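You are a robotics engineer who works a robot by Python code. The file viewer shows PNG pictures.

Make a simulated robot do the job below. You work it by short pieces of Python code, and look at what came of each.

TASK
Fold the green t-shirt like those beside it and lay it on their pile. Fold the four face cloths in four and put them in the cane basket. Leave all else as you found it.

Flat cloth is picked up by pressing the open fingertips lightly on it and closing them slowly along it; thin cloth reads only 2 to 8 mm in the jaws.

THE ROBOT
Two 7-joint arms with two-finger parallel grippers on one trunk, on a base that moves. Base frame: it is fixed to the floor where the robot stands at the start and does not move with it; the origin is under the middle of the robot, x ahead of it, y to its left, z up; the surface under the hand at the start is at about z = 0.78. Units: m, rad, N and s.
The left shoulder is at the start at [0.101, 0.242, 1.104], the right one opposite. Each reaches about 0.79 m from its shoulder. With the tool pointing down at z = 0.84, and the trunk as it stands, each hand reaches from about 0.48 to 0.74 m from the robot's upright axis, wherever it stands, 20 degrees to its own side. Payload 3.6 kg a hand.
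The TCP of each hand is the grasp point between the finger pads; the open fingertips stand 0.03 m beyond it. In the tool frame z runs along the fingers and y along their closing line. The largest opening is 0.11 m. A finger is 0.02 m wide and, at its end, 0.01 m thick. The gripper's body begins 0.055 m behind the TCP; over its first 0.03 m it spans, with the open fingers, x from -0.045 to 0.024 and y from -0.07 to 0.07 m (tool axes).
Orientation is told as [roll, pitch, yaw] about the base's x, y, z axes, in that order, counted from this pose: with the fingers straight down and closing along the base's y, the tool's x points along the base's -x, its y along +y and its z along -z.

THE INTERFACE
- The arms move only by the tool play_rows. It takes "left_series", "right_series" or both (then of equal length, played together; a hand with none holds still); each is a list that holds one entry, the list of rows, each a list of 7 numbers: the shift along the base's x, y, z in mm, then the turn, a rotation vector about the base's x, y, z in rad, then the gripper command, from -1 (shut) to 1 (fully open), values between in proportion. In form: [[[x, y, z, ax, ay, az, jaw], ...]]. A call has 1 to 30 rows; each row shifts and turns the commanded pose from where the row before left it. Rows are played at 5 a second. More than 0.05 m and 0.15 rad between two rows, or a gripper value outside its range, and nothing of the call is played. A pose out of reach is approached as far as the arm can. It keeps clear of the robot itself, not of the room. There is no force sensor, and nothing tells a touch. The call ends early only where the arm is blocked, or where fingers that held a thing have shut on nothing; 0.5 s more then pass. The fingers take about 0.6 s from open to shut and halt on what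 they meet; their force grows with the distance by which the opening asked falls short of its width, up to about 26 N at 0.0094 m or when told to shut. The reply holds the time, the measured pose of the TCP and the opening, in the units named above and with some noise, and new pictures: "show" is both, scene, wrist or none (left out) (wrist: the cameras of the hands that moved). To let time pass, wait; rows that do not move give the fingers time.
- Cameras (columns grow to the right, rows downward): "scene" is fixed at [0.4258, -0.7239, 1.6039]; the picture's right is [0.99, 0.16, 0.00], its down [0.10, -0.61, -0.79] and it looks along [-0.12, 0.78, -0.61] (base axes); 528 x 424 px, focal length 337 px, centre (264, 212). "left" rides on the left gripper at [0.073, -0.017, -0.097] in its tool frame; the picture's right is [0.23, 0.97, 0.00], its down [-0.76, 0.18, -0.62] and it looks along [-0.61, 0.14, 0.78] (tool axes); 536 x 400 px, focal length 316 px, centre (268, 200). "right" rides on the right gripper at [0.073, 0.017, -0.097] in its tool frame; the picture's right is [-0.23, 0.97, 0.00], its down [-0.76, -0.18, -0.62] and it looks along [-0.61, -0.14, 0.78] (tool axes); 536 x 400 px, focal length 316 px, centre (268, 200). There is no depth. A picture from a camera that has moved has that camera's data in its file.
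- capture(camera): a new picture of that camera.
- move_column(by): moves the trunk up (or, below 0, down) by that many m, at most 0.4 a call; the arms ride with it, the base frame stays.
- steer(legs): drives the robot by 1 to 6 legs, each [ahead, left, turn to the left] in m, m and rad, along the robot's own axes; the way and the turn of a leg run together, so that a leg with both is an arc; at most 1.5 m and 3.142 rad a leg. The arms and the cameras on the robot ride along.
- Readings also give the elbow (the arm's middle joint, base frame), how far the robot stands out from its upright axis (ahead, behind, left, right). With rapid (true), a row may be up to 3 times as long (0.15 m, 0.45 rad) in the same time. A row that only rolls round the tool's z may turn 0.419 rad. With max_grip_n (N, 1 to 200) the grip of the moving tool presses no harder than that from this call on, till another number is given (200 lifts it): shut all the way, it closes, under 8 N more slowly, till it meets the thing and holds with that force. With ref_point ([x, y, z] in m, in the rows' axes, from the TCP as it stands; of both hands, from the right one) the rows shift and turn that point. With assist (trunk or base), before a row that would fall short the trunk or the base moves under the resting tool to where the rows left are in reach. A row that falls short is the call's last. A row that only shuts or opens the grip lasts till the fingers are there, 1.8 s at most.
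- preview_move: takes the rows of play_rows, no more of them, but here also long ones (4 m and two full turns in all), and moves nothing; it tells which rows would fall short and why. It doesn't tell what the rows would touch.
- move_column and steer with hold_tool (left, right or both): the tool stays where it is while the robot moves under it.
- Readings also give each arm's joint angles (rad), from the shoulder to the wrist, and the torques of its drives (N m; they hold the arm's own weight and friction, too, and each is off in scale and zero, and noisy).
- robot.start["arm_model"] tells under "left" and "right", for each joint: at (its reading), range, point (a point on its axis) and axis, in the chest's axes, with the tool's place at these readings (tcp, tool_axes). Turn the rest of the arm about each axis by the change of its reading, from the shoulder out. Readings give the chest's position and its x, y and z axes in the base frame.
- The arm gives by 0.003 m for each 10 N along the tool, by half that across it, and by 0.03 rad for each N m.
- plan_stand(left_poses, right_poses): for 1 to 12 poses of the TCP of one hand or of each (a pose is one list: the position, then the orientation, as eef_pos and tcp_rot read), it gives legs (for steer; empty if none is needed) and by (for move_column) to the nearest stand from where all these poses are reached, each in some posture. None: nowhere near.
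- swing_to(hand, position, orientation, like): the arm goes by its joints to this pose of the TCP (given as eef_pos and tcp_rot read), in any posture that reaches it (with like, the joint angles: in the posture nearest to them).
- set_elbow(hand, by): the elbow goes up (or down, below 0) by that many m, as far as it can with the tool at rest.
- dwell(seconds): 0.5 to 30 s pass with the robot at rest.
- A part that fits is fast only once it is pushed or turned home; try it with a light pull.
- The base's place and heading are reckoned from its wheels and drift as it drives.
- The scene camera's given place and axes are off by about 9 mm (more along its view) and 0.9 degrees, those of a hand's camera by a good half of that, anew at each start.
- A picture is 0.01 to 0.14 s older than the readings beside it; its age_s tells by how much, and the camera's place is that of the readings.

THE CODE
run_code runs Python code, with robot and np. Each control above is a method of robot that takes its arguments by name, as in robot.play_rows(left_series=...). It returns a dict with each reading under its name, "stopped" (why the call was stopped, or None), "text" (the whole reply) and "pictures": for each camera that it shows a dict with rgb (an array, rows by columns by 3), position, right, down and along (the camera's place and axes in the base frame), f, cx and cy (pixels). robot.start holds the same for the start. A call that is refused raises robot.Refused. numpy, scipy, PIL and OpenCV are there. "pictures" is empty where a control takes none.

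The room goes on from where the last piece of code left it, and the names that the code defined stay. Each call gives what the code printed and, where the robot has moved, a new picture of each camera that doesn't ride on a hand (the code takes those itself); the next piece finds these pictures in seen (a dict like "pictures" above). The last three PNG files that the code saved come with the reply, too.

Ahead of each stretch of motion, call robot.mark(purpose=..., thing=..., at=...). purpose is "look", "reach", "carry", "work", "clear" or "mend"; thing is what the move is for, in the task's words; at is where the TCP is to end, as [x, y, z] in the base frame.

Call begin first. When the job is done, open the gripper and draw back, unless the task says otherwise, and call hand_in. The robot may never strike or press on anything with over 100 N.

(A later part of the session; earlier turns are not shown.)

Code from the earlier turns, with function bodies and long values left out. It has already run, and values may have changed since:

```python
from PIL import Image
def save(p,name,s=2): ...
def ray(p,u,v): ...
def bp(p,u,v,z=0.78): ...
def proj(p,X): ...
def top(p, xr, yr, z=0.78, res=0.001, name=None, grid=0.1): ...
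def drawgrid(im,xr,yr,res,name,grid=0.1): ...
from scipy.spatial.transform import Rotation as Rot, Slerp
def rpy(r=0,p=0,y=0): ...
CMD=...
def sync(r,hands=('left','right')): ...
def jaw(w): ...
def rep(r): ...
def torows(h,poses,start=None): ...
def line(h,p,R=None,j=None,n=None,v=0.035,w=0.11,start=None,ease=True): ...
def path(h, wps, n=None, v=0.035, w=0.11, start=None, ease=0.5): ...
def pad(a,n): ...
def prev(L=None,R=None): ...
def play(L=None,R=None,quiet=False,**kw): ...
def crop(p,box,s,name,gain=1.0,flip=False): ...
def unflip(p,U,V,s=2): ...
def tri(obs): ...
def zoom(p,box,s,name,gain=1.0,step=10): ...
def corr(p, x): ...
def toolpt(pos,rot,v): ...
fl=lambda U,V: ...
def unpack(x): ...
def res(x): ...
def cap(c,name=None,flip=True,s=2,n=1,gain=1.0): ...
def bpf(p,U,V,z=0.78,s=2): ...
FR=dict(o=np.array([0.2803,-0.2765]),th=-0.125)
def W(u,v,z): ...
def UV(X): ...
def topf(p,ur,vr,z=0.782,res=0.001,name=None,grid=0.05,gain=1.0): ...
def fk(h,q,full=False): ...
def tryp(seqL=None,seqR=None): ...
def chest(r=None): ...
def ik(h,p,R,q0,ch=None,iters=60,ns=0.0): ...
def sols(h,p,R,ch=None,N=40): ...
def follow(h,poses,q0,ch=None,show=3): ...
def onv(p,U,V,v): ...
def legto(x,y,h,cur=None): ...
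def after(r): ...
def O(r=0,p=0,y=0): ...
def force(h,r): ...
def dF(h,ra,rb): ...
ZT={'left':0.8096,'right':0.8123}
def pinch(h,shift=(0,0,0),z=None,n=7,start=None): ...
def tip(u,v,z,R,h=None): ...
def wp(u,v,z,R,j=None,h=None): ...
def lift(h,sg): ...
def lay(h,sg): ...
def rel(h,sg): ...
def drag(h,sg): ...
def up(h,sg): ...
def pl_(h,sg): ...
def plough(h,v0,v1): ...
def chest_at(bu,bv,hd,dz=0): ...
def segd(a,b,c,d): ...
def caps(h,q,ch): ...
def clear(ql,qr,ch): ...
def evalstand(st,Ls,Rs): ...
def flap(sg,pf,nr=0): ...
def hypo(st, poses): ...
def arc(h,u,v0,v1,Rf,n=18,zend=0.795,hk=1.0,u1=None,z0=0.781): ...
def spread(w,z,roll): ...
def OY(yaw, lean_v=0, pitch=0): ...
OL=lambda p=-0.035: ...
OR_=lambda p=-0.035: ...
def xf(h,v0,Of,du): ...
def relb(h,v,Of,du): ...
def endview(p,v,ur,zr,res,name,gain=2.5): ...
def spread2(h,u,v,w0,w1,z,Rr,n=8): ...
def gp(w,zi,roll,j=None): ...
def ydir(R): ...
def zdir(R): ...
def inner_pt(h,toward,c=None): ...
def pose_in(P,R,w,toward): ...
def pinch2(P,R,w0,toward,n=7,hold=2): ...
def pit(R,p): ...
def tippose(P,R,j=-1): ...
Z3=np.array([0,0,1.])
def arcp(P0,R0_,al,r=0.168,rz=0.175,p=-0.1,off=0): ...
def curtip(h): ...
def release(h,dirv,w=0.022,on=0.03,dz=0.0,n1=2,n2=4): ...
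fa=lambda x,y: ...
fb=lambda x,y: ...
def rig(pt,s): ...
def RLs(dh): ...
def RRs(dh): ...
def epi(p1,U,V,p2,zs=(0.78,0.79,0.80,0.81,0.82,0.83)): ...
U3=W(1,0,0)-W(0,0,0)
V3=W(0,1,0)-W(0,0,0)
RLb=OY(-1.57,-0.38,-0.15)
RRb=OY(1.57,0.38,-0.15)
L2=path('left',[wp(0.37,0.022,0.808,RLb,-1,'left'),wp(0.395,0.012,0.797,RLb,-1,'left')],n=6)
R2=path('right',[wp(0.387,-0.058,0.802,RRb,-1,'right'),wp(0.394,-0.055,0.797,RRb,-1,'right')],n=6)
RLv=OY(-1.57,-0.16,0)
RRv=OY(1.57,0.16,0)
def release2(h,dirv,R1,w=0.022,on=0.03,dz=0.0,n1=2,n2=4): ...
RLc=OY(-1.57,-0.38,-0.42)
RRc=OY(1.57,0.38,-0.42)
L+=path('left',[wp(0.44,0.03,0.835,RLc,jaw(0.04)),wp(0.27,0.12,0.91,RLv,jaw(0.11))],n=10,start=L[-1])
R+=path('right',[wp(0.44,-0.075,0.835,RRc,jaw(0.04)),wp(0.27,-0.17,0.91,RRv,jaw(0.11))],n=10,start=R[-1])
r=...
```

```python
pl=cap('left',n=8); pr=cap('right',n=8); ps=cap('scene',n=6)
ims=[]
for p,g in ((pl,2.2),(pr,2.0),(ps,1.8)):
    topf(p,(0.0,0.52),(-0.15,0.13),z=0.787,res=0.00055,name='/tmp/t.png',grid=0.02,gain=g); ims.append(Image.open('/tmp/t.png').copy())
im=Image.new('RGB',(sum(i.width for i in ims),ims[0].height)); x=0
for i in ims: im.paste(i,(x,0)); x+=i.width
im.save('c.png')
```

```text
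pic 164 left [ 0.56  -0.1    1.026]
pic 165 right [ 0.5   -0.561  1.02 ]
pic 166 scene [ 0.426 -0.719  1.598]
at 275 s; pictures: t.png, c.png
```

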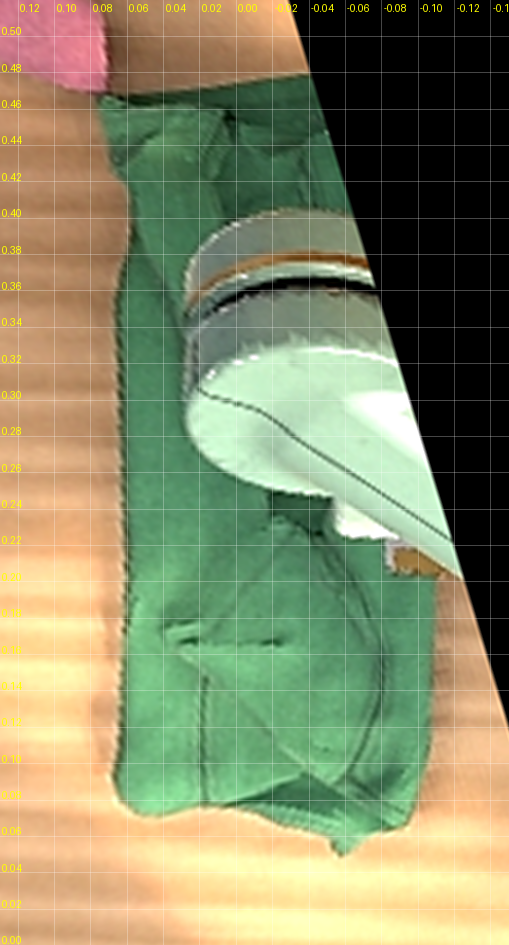

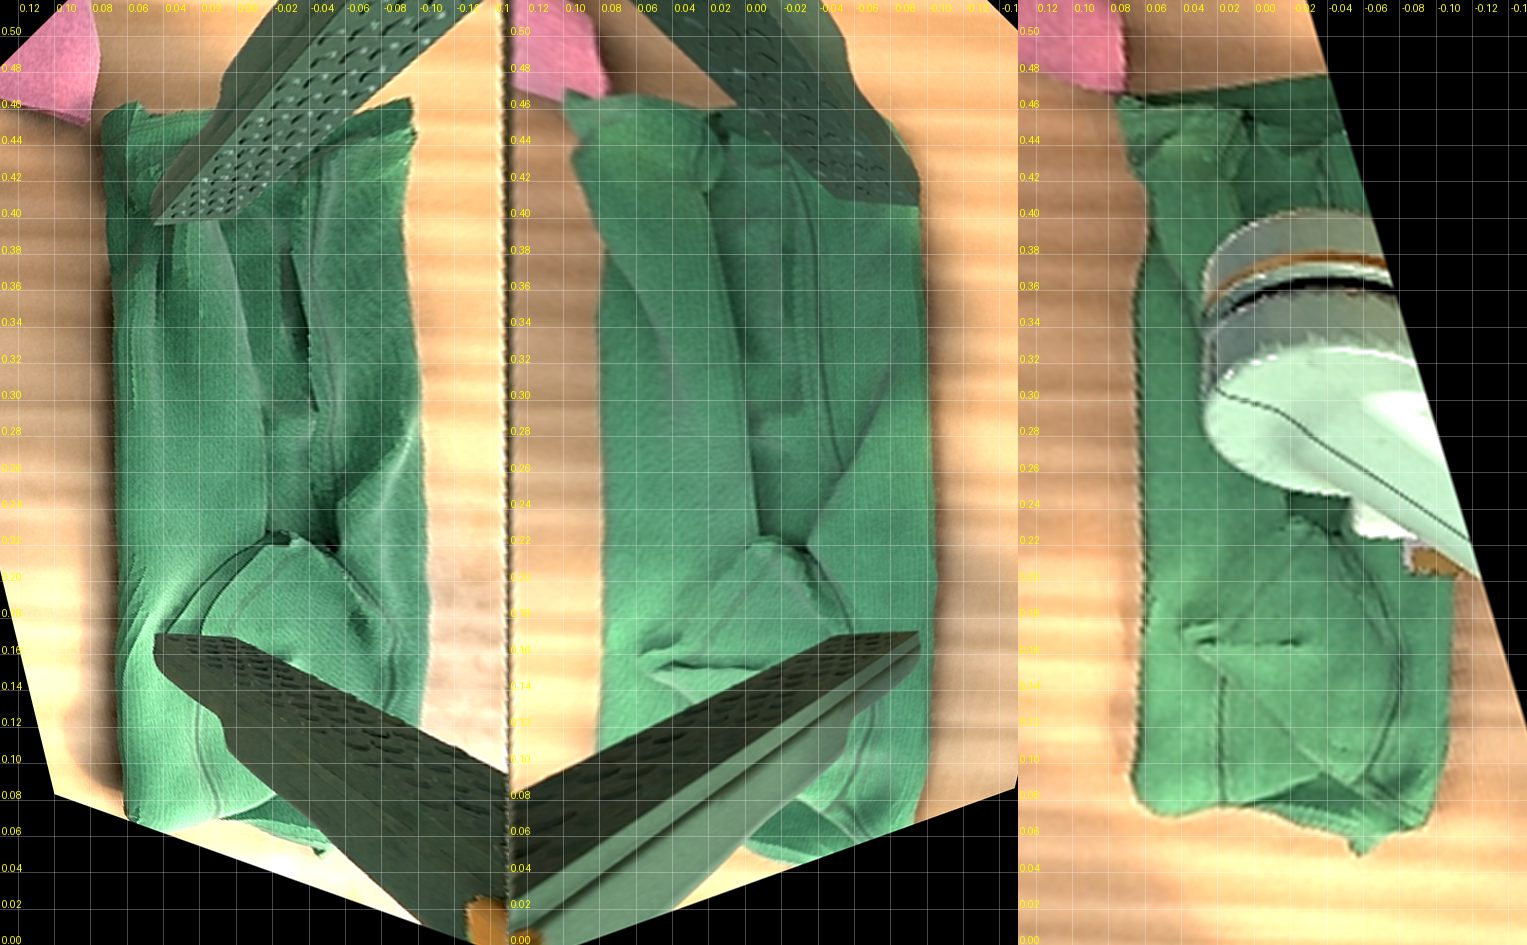

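```python
RLs_=OY(-1.25,-0.2,0.0); RRs_=OY(1.25,0.2,0.0)
L=path('left',[wp(0.05,0.075,0.85,RLs_,jaw(0.09))],n=9)
R=path('right',[wp(0.05,-0.115,0.85,RRs_,jaw(0.09))],n=9)
r=prev(L,R)
if 'every row' in r['text']:
    robot.mark(purpose='reach',thing='green t-shirt shoulders',at=list(map(float,R[-1][0])))
    r=play(L,R)
    pl=cap('left','l.png',n=6,gain=1.7); pr=cap('right','r.png',n=6,gain=1.7)
```

```text
right hand would fall short: row 9 (row 9: joint 4 at its end (1 is at the shoulder); short by 0.019 m and 0.017 rad; the last pose is in reach with the trunk moved by 0.05 m; with assist the robot looks for a place from which the rows are in reach)
at 275 s; pictures: scene
```

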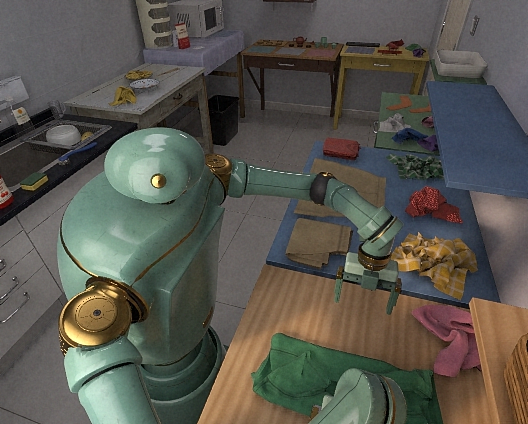

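```python
st=(-0.335,0.015,0)
tl=hypo(st,[wp(0.05,0.075,0.85,RLs_,jaw(0.09))])[0]; tr=hypo(st,[wp(0.05,-0.115,0.85,RRs_,jaw(0.09))])[0]
L=path('left',[tl],n=7); R=path('right',[tr],n=7)
r=prev(L,R)
if 'every row' in r['text']:
    robot.mark(purpose='reach',thing='green t-shirt shoulders',at=list(map(float,tip(0.05,-0.115,0.85,RRs_))))
    r=play(L,R,quiet=True)
    r=robot.steer(legs=[legto(*W(st[0],st[1],0)[:2],FR['th'])]); after(r)
    cap('left'); pl=cap('left','l.png',n=6,gain=1.7); pr=cap('right','r.png',n=6,gain=1.7)
```

```text
every row is in reach
t=278.6 stopped: None
  left [ 0.3407 -0.2016  0.8791] [-0.065 -0.19  -1.368] open 0.0905 cmd-meas [0. 0. 0.] elbow [0.3619, 0.1191, 1.009]
  right [ 0.3162 -0.4018  0.8793] [ 0.064 -0.189  1.12 ] open 0.0889 cmd-meas [0. 0. 0.] elbow [0.2031, -0.6922, 0.9769]
  base [-0.0496, -0.2185, -0.123] chest [0.035, -0.2265, 1.1079]
pic 167 left [ 0.316 -0.117  0.964]
pic 168 left [ 0.316 -0.117  0.964]
pic 169 right [ 0.27  -0.471  0.959]
at 279 s; pictures: scene, l.png, r.png
```

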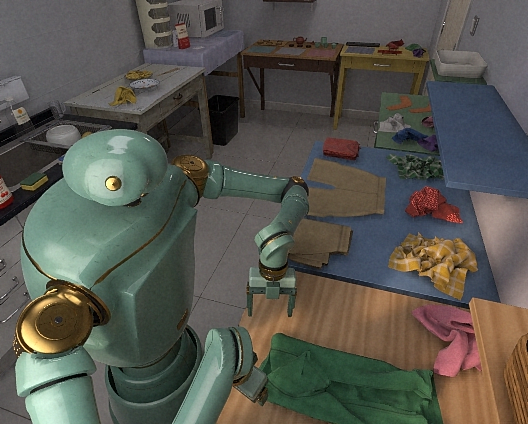

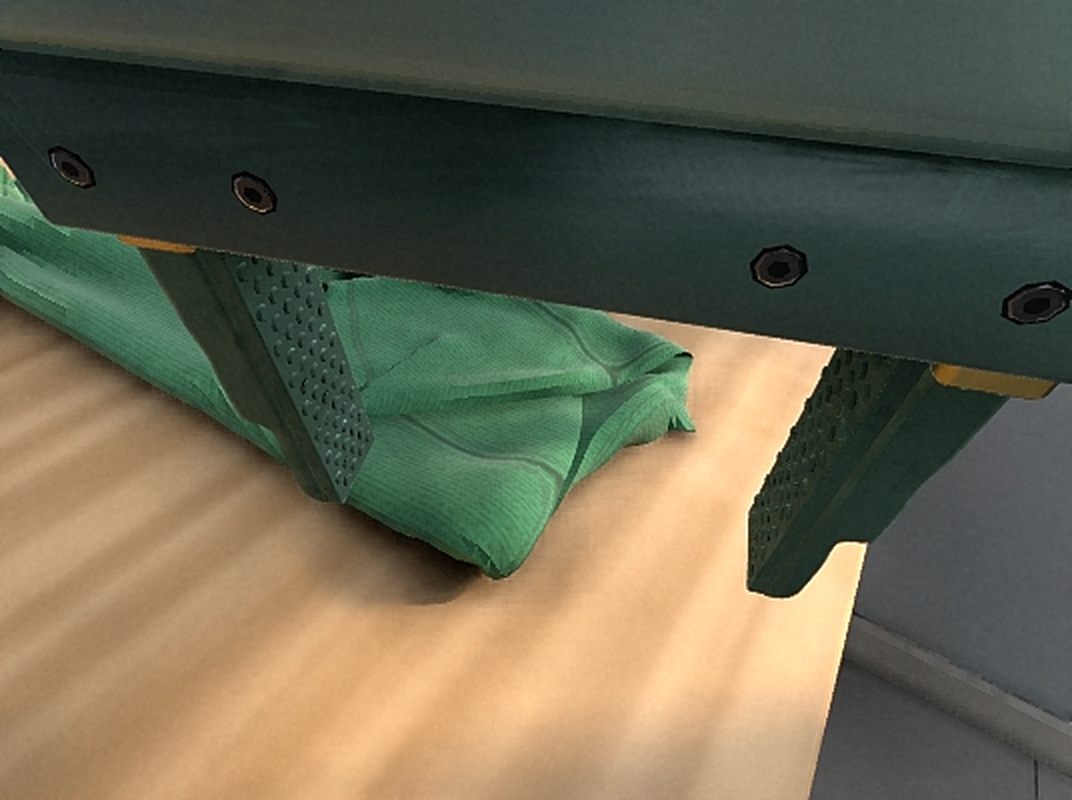

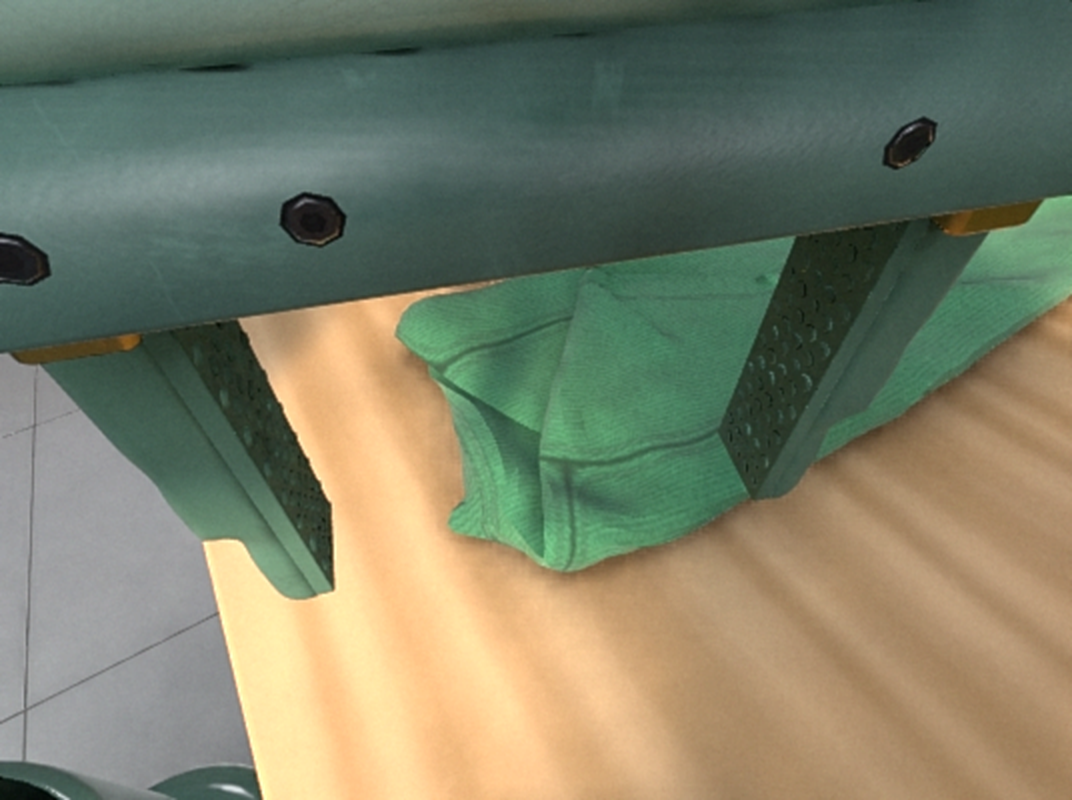

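```python
crop(pl,(536-365,400-310,536-165,400-140),6,'a.png',gain=2.0,flip=True)
crop(pr,(536-375,400-300,536-180,400-125),6,'b.png',gain=1.7,flip=True)
for nm,U,V in [('Lsh',497,577),('seam',562,492),('Rtip',695,431),('Rsh',692,357)]:
    print(nm); epi(pl,U,V,pr)
```

```text
Lsh
   z 0.78 [0.071 0.057] 408.0 355.0
   z 0.79 [0.068 0.063] 393.0 335.0
   z 0.8 [0.065 0.069] 377.0 315.0
   z 0.81 [0.062 0.074] 361.0 294.0
   z 0.82 [0.059 0.08 ] 345.0 272.0
   z 0.83 [0.056 0.086] 328.0 250.0
seam
   z 0.78 [0.071 0.012] 448.0 404.0
   z 0.79 [0.068 0.02 ] 429.0 380.0
   z 0.8 [0.065 0.028] 410.0 355.0
   z 0.81 [0.062 0.036] 391.0 330.0
   z 0.82 [0.059 0.045] 371.0 305.0
   z 0.83 [0.056 0.053] 351.0 279.0
Rtip
   z 0.78 [ 0.04  -0.053] 446.0 538.0
   z 0.79 [ 0.039 -0.041] 423.0 501.0
   z 0.8 [ 0.038 -0.03 ] 401.0 463.0
   z 0.81 [ 0.036 -0.018] 378.0 426.0
   z 0.82 [ 0.035 -0.006] 356.0 390.0
   z 0.83 [0.033 0.006] 333.0 353.0
Rsh
   z 0.78 [ 0.06  -0.104] 575.0 619.0
   z 0.79 [ 0.058 -0.09 ] 540.0 571.0
   z 0.8 [ 0.056 -0.075] 507.0 524.0
   z 0.81 [ 0.053 -0.061] 474.0 479.0
   z 0.82 [ 0.051 -0.046] 442.0 434.0
   z 0.83 [ 0.048 -0.032] 410.0 390.0
at 279 s; pictures: a.png, b.png
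```

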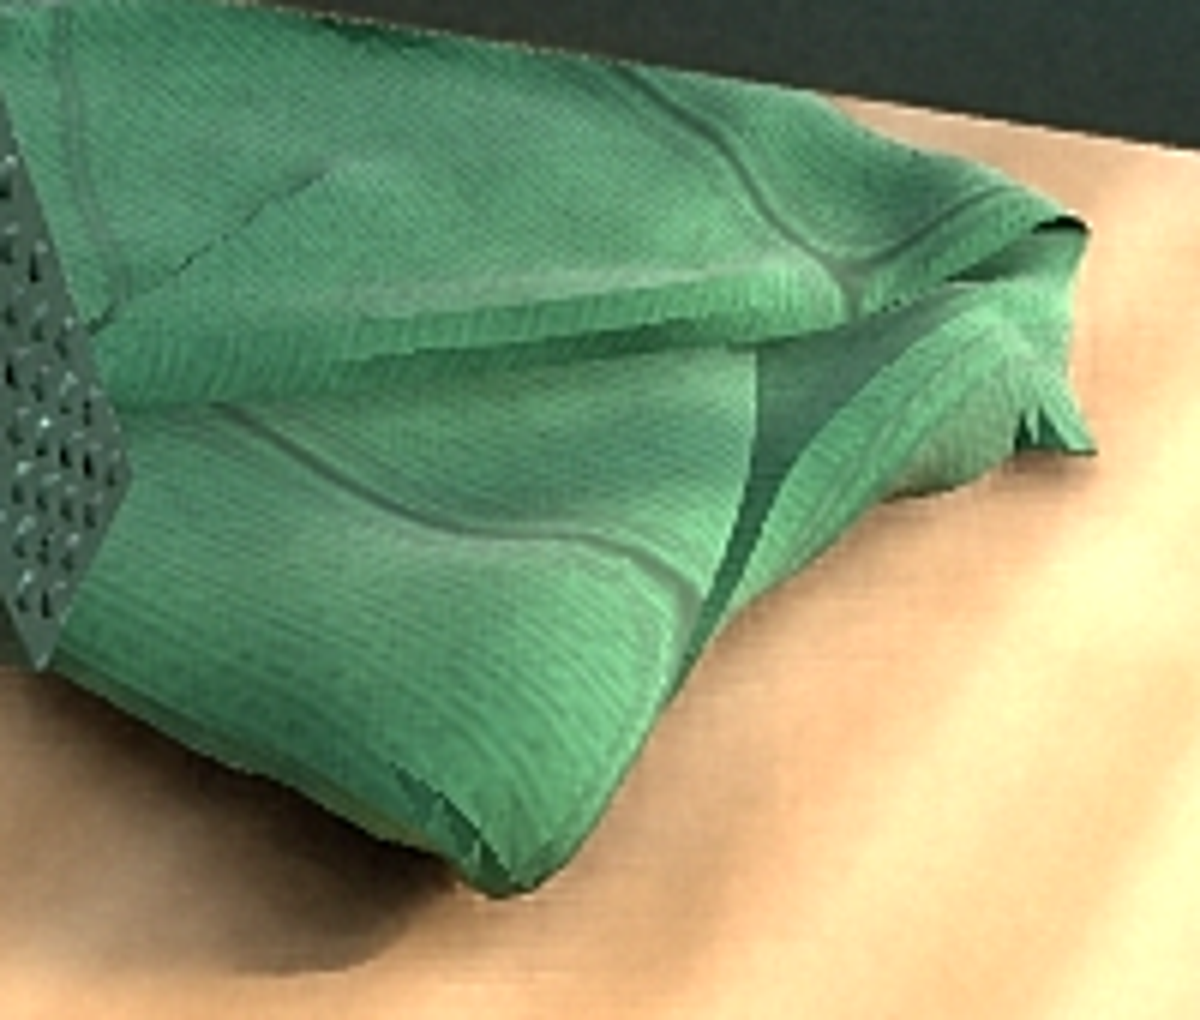

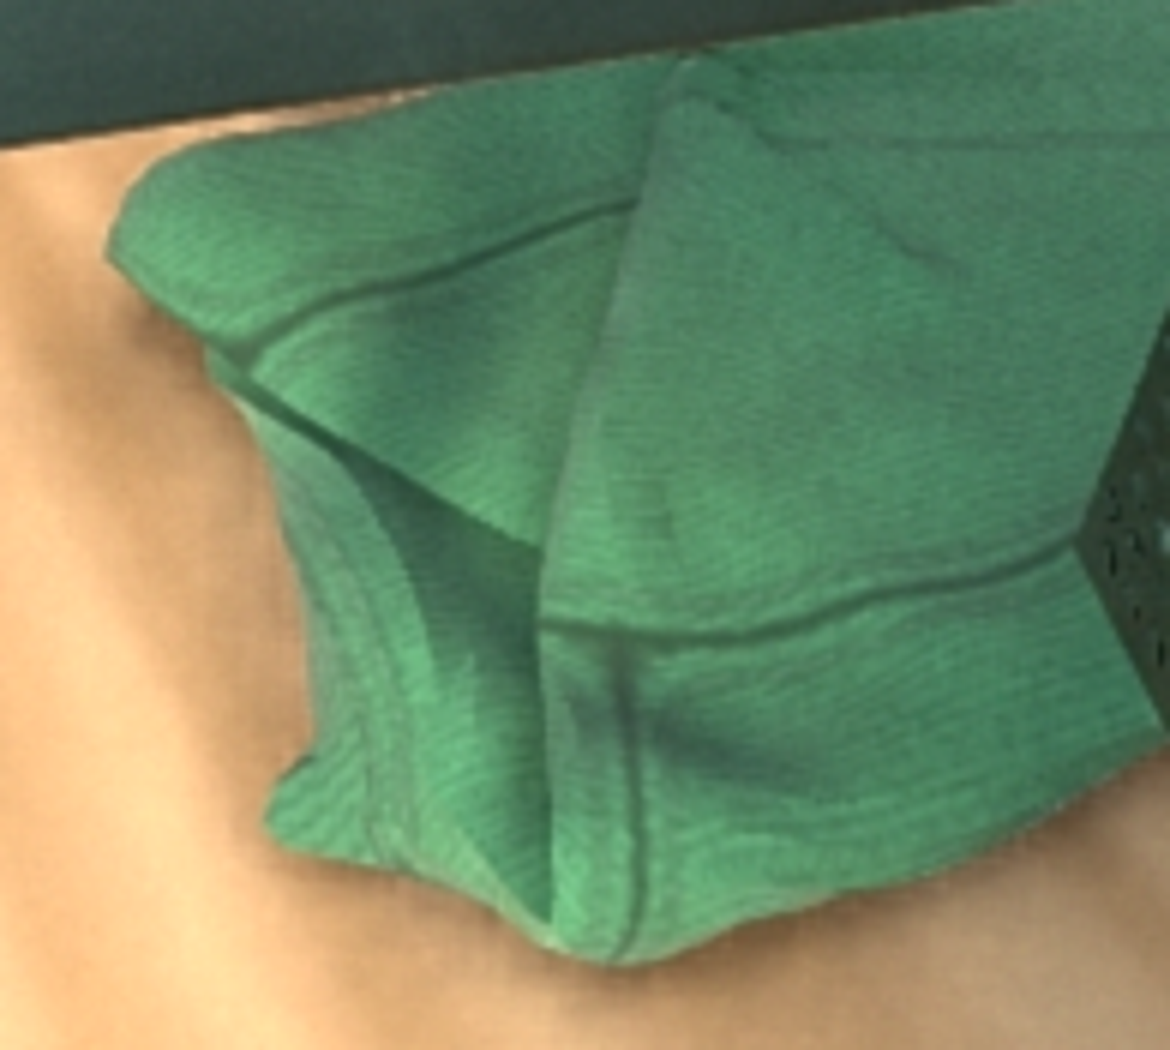

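```python
RL0=OY(-1.57,-0.2,0); RR0=OY(1.57,0.2,0)
def pitv(R,p): return Rot.from_rotvec(V3*p)*R
op=0.044
PL=W(0.104,0.044,0.7850+ZT['left']-0.81); PR=W(0.090,-0.078,0.7845+ZT['right']-0.81)
RL2=pitv(RL0,-0.1); RR2=pitv(RR0,-0.1)
L=path('left',[pose_in(PL+Z3*0.03,RL2,op,U3),pose_in(PL+Z3*0.008,RL2,op,U3)],n=6)
R=path('right',[pose_in(PR+Z3*0.03,RR2,op,U3),pose_in(PR+Z3*0.008,RR2,op,U3)],n=6)
L+=line('left',*pose_in(PL,RL2,op,U3),n=2,start=L[-1]); R+=line('right',*pose_in(PR,RR2,op,U3),n=2,start=R[-1])
r=prev(L,R)
if 'every row' in r['text']:
    robot.mark(purpose='reach',thing='green t-shirt shoulders',at=list(map(float,R[-1][0])))
    r=play(L,R)
    pl=cap('left','l.png',n=3,gain=1.7); pr=cap('right','r.png',n=3,gain=1.7)
```

```text
every row is in reach
t=280.4 stopped: None
  left [ 0.3646 -0.2375  0.812 ] [ 0.105 -0.199 -1.716] open 0.0436 cmd-meas [ 0.5  0.7 -0.3] elbow [0.3461, 0.0879, 0.952]
  right [ 0.334  -0.3683  0.8143] [-0.097 -0.197  1.466] open 0.044 cmd-meas [ 0.5  0.4 -0.4] elbow [0.1909, -0.6509, 0.9111]
  base [-0.0496, -0.2185, -0.123] chest [0.0345, -0.2266, 1.1079]
pic 170 left [ 0.353 -0.147  0.893]
pic 171 right [ 0.299 -0.447  0.89 ]
at 280 s; pictures: scene, l.png, r.png
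```

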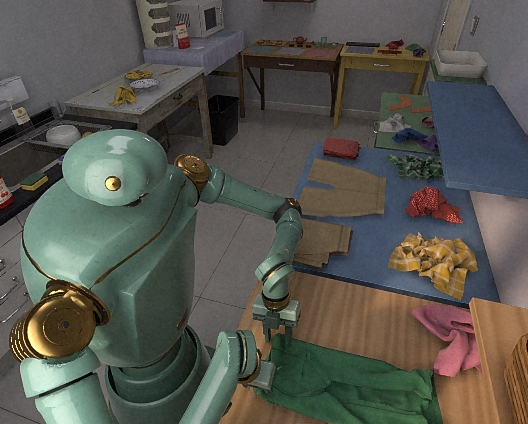

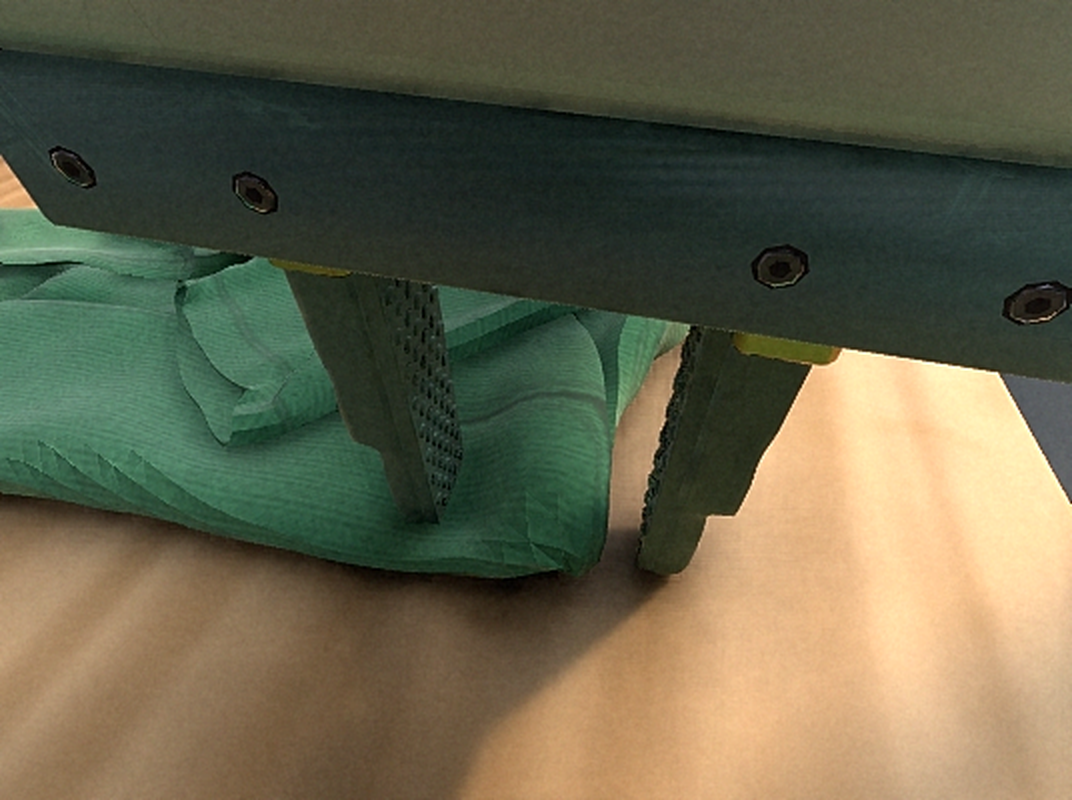

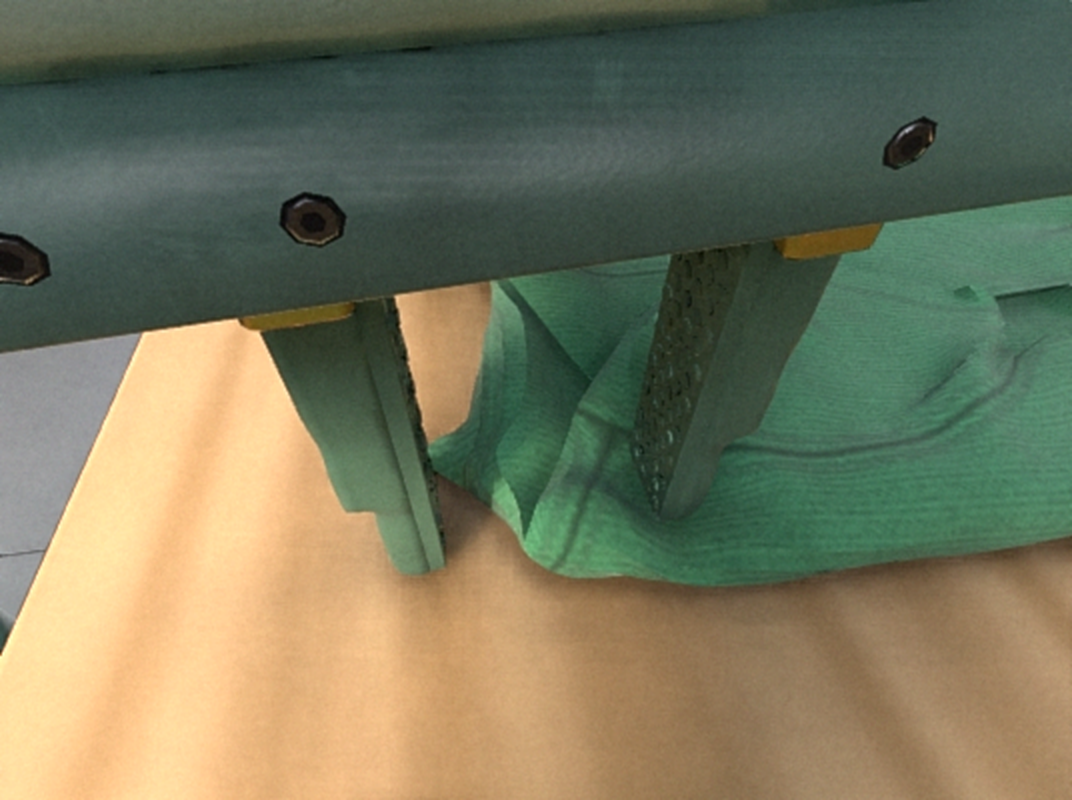

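```python
PL=PL-Z3*0.0012; PR=PR-Z3*0.0012
L=pinch2(PL,RL2,op,U3,n=6); R=pinch2(PR,RR2,op,U3,n=6)
robot.mark(purpose='work',thing='green t-shirt shoulders',at=list(map(float,R[-1][0])))
r=play(L,R)
pl=cap('left','l.png',n=3,gain=1.7); pr=cap('right','r.png',n=3,gain=1.7)
```

```text
t=282.1 stopped: None
  left [ 0.3861 -0.2396  0.8149] [ 0.103 -0.201 -1.718] open 0.0073 cmd-meas [ 0.7  0.1 -2.2] elbow [0.347, 0.085, 0.9521]
  right [ 0.3556 -0.3711  0.8161] [-0.099 -0.199  1.466] open 0.004 cmd-meas [ 0.6  0.4 -1.2] elbow [0.198, -0.647, 0.9138]
  base [-0.0496, -0.2185, -0.123] chest [0.0342, -0.2264, 1.1082]
pic 172 left [ 0.375 -0.149  0.896]
pic 173 right [ 0.321 -0.45   0.892]
at 282 s; pictures: scene, l.png, r.png
```

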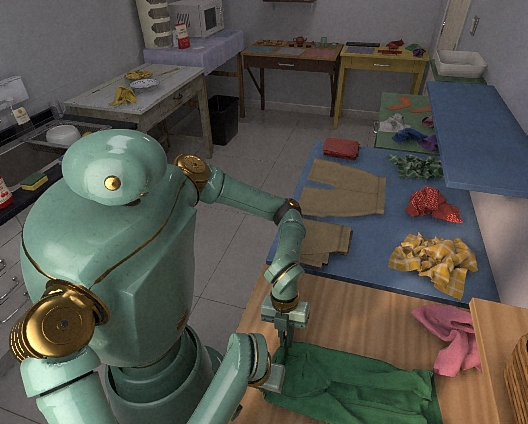

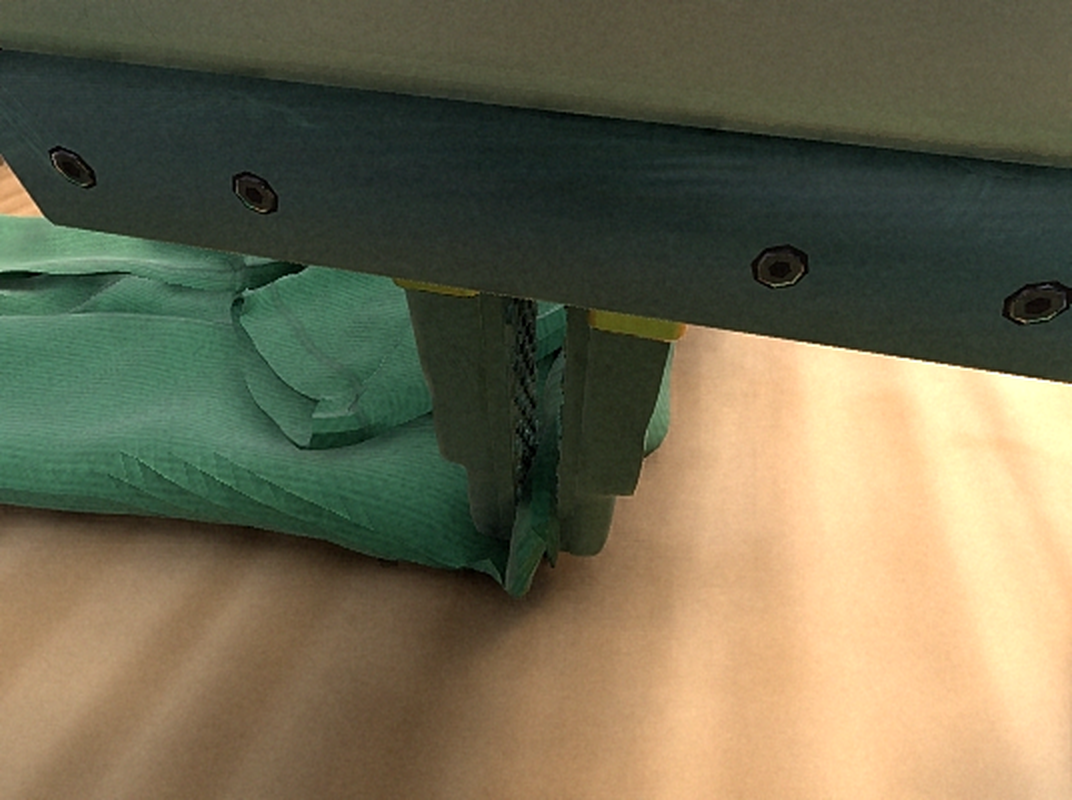

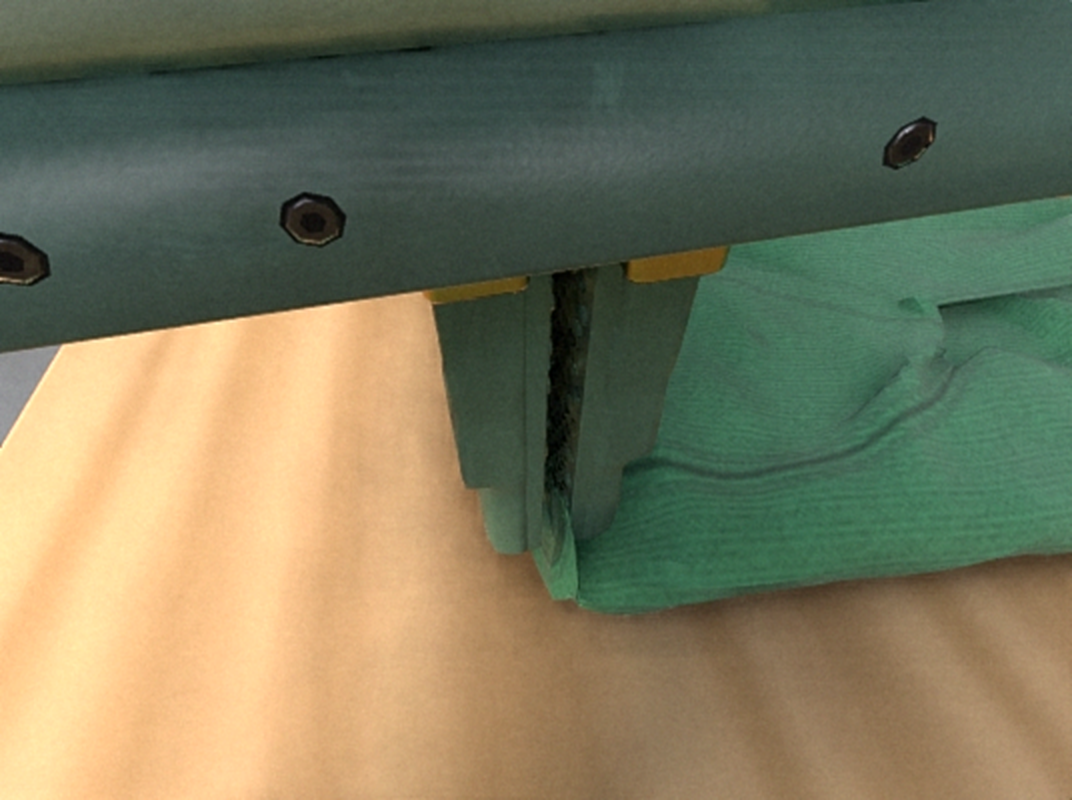

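```python
EL=W(0.390,0.048,0.796); ER=W(0.402,-0.074,0.799)
def foldpose(P0,E,R0_,al,p,rz,shift=0):
    f=(1-np.cos(al))/2
    P=P0+(E-P0)*f+Z3*rz*np.sin(al)
    return tippose(P+shift,pitv(R0_,p))
al1=np.arccos(0.03/0.145+0.0); al2=np.pi-al1
n=9; L=[];R=[]
for i in range(1,n+1):
    s=i/n; s=0.6*s+0.4*(3*s*s-2*s**3); al=al1*s
    L.append(foldpose(PL,EL,RL0,al,-0.1-0.15*s,0.132)); R.append(foldpose(PR,ER,RR0,al,-0.1-0.15*s,0.138))
r=prev(L,R)
if 'every row' in r['text']:
    robot.mark(purpose='work',thing='green t-shirt: fold in half',at=list(map(float,ER+Z3*0.03)))
    r=play(L,R,quiet=True)
    r=robot.steer(legs=[[0.06,0.0,0]]); after(r)
    TL=curtip('left'); TR=curtip('right'); print(UV(TL),UV(TR))
    n=10; L=[];R=[]
    for i in range(1,n+1):
        s=i/n; s=0.6*s+0.4*(3*s*s-2*s**3); al=al2+(np.pi-al2)*s
        dl=TL-(foldpose(PL,EL,RL0,al2,0,0.132)[0]+0.03*zdir(RL0)); dr=TR-(foldpose(PR,ER,RR0,al2,0,0.138)[0]+0.03*zdir(RR0))
        L.append(foldpose(PL,EL,RL0,al,-0.25-0.15*s,0.132,dl*(1-s))); R.append(foldpose(PR,ER,RR0,al,-0.25-0.15*s,0.138,dr*(1-s)))
    r=prev(L,R)
    if 'every row' in r['text']:
        r=play(L,R)
    pl=cap('left','l.png',n=3,gain=1.7); pr=cap('right','r.png',n=3,gain=1.7); ps=cap('scene',n=3); crop(ps,(200,230,440,424),5,'s.png',gain=1.4)
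```

```text
every row is in reach
t=286.3 stopped: None
  left [ 0.5528 -0.2597  0.9468] [ 0.251 -0.192 -1.747] open 0.0068 cmd-meas [0. 0. 0.] elbow [0.444, 0.05, 1.0368]
  right [ 0.5323 -0.3917  0.9555] [-0.253 -0.195  1.497] open 0.0039 cmd-meas [0. 0. 0.] elbow [0.3341, -0.632, 1.0009]
  base [0.0108, -0.2243, -0.124] chest [0.0925, -0.2342, 1.1082]
[0.2754 0.0447 0.9183] [ 0.2716 -0.0769  0.927 ]
every row is in reach
t=289.0 stopped: None
  left [ 0.6622 -0.2689  0.8239] [ 0.41  -0.188 -1.775] open 0.0067 cmd-meas [ 0.4 -1.3 -0.8] elbow [0.4241, 0.0111, 0.969]
  right [ 0.6577 -0.4046  0.8267] [-0.41  -0.187  1.527] open 0.0039 cmd-meas [ 0.1  0.1 -0.6] elbow [0.331, -0.5668, 0.9369]
  base [0.0108, -0.2243, -0.124] chest [0.0924, -0.234, 1.1086]
pic 174 left [ 0.628 -0.175  0.894]
pic 175 right [ 0.602 -0.481  0.892]
pic 176 scene [ 0.426 -0.719  1.598]
at 291 s; pictures: scene, l.png, r.png, s.png
```

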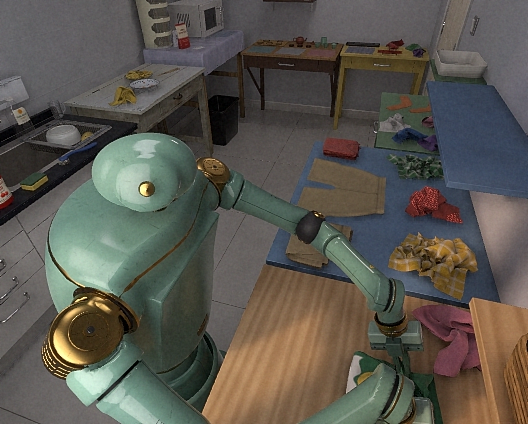

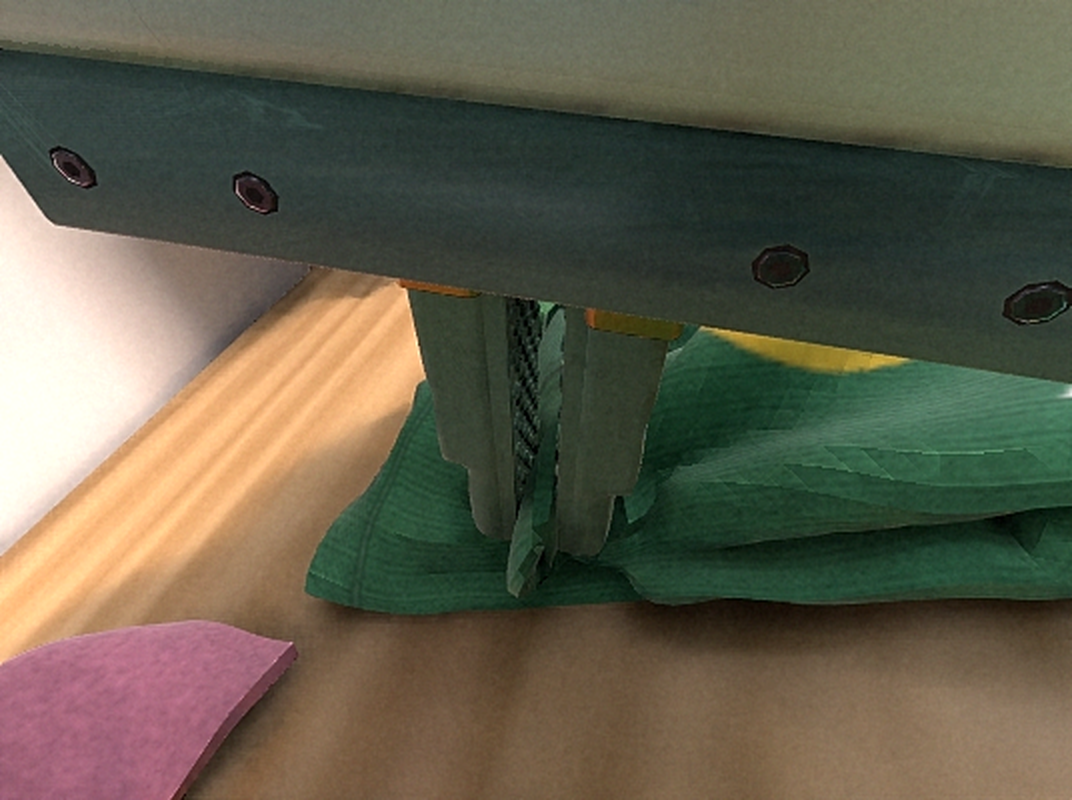

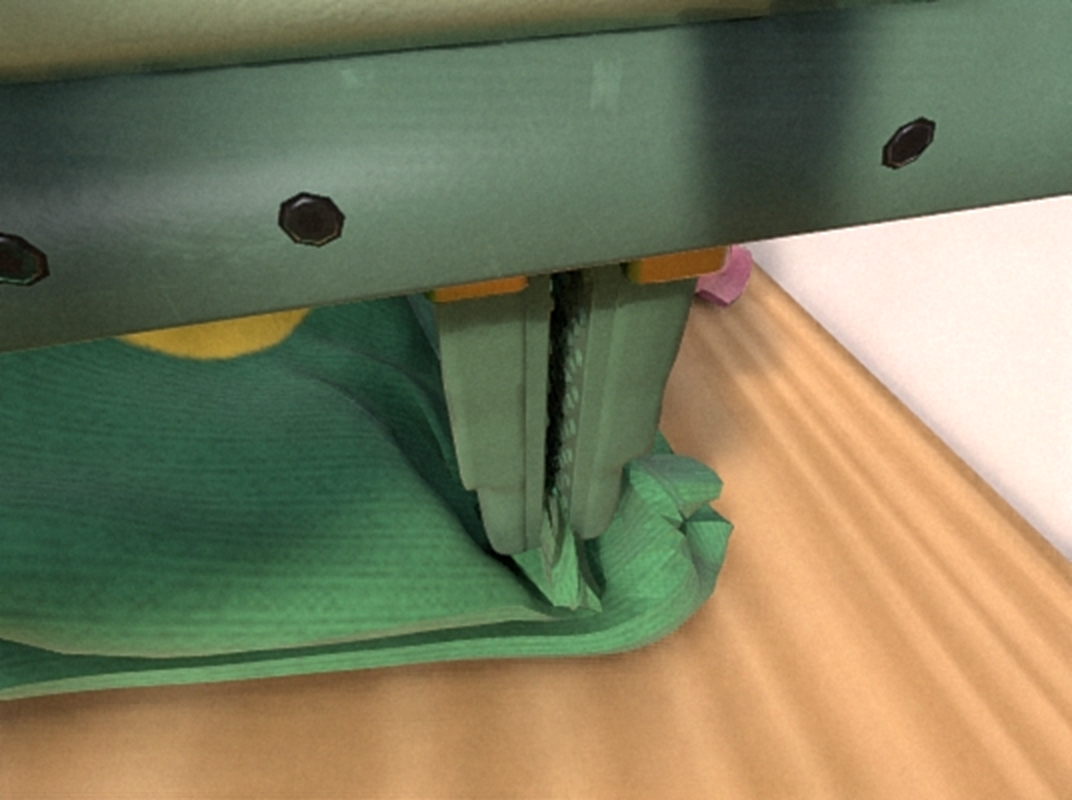

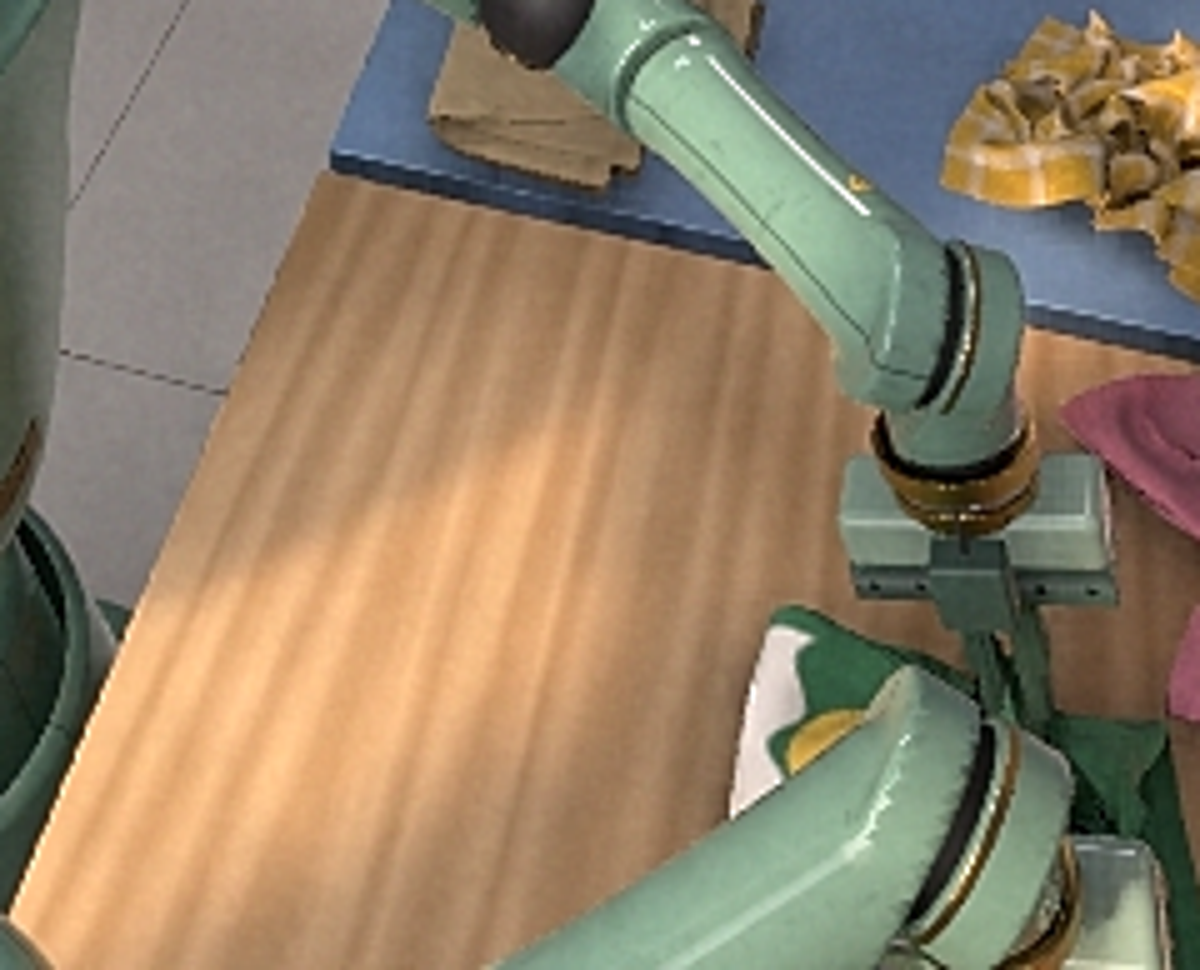

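```python
RLc=pitv(RL0,-0.48); RRc=pitv(RR0,-0.48)
L=release2('left',U3,RLc,w=0.026,on=0.055,dz=0.002,n2=5); R=release2('right',U3,RRc,w=0.026,on=0.04,dz=0.001,n2=5)
RLv=OY(-1.57,-0.25,0); RRv=OY(1.57,0.1,0)
L+=path('left',[wp(0.45,0.06,0.85,RLc,jaw(0.04)),wp(0.34,0.15,0.90,RLv,jaw(0.11))],n=9,start=L[-1])
R+=path('right',[wp(0.445,-0.085,0.85,RRc,jaw(0.04)),wp(0.33,-0.10,0.905,RRv,jaw(0.11))],n=9,start=R[-1])
r=prev(L,R)
if 'every row' in r['text']:
    robot.mark(purpose='clear',thing='green t-shirt shoulders',at=list(map(float,R[-1][0])))
    r=play(L,R)
    pl=cap('left','l.png',n=4,gain=1.7); pr=cap('right','r.png',n=4,gain=1.7); ps=cap('scene',n=3); crop(ps,(280,270,480,424),5,'s.png',gain=1.4)
```

```text
every row is in reach
t=295.1 stopped: None
  left [ 0.6375 -0.1626  0.929 ] [ 0.005 -0.251 -1.695] open 0.1096 cmd-meas [-0.2 -0.1  0.1] elbow [0.4379, 0.0739, 1.0319]
  right [ 0.5955 -0.4205  0.9345] [-0.002 -0.096  1.449] open 0.11 cmd-meas [-0.6  0.7  0.4] elbow [0.3638, -0.5849, 1.022]
  base [0.0108, -0.2243, -0.124] chest [0.093, -0.2344, 1.1085]
pic 177 left [ 0.634 -0.069  1.007]
pic 178 right [ 0.569 -0.492  1.02 ]
pic 179 scene [ 0.426 -0.719  1.598]
at 295 s; pictures: scene, l.png, r.png, s.png
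```

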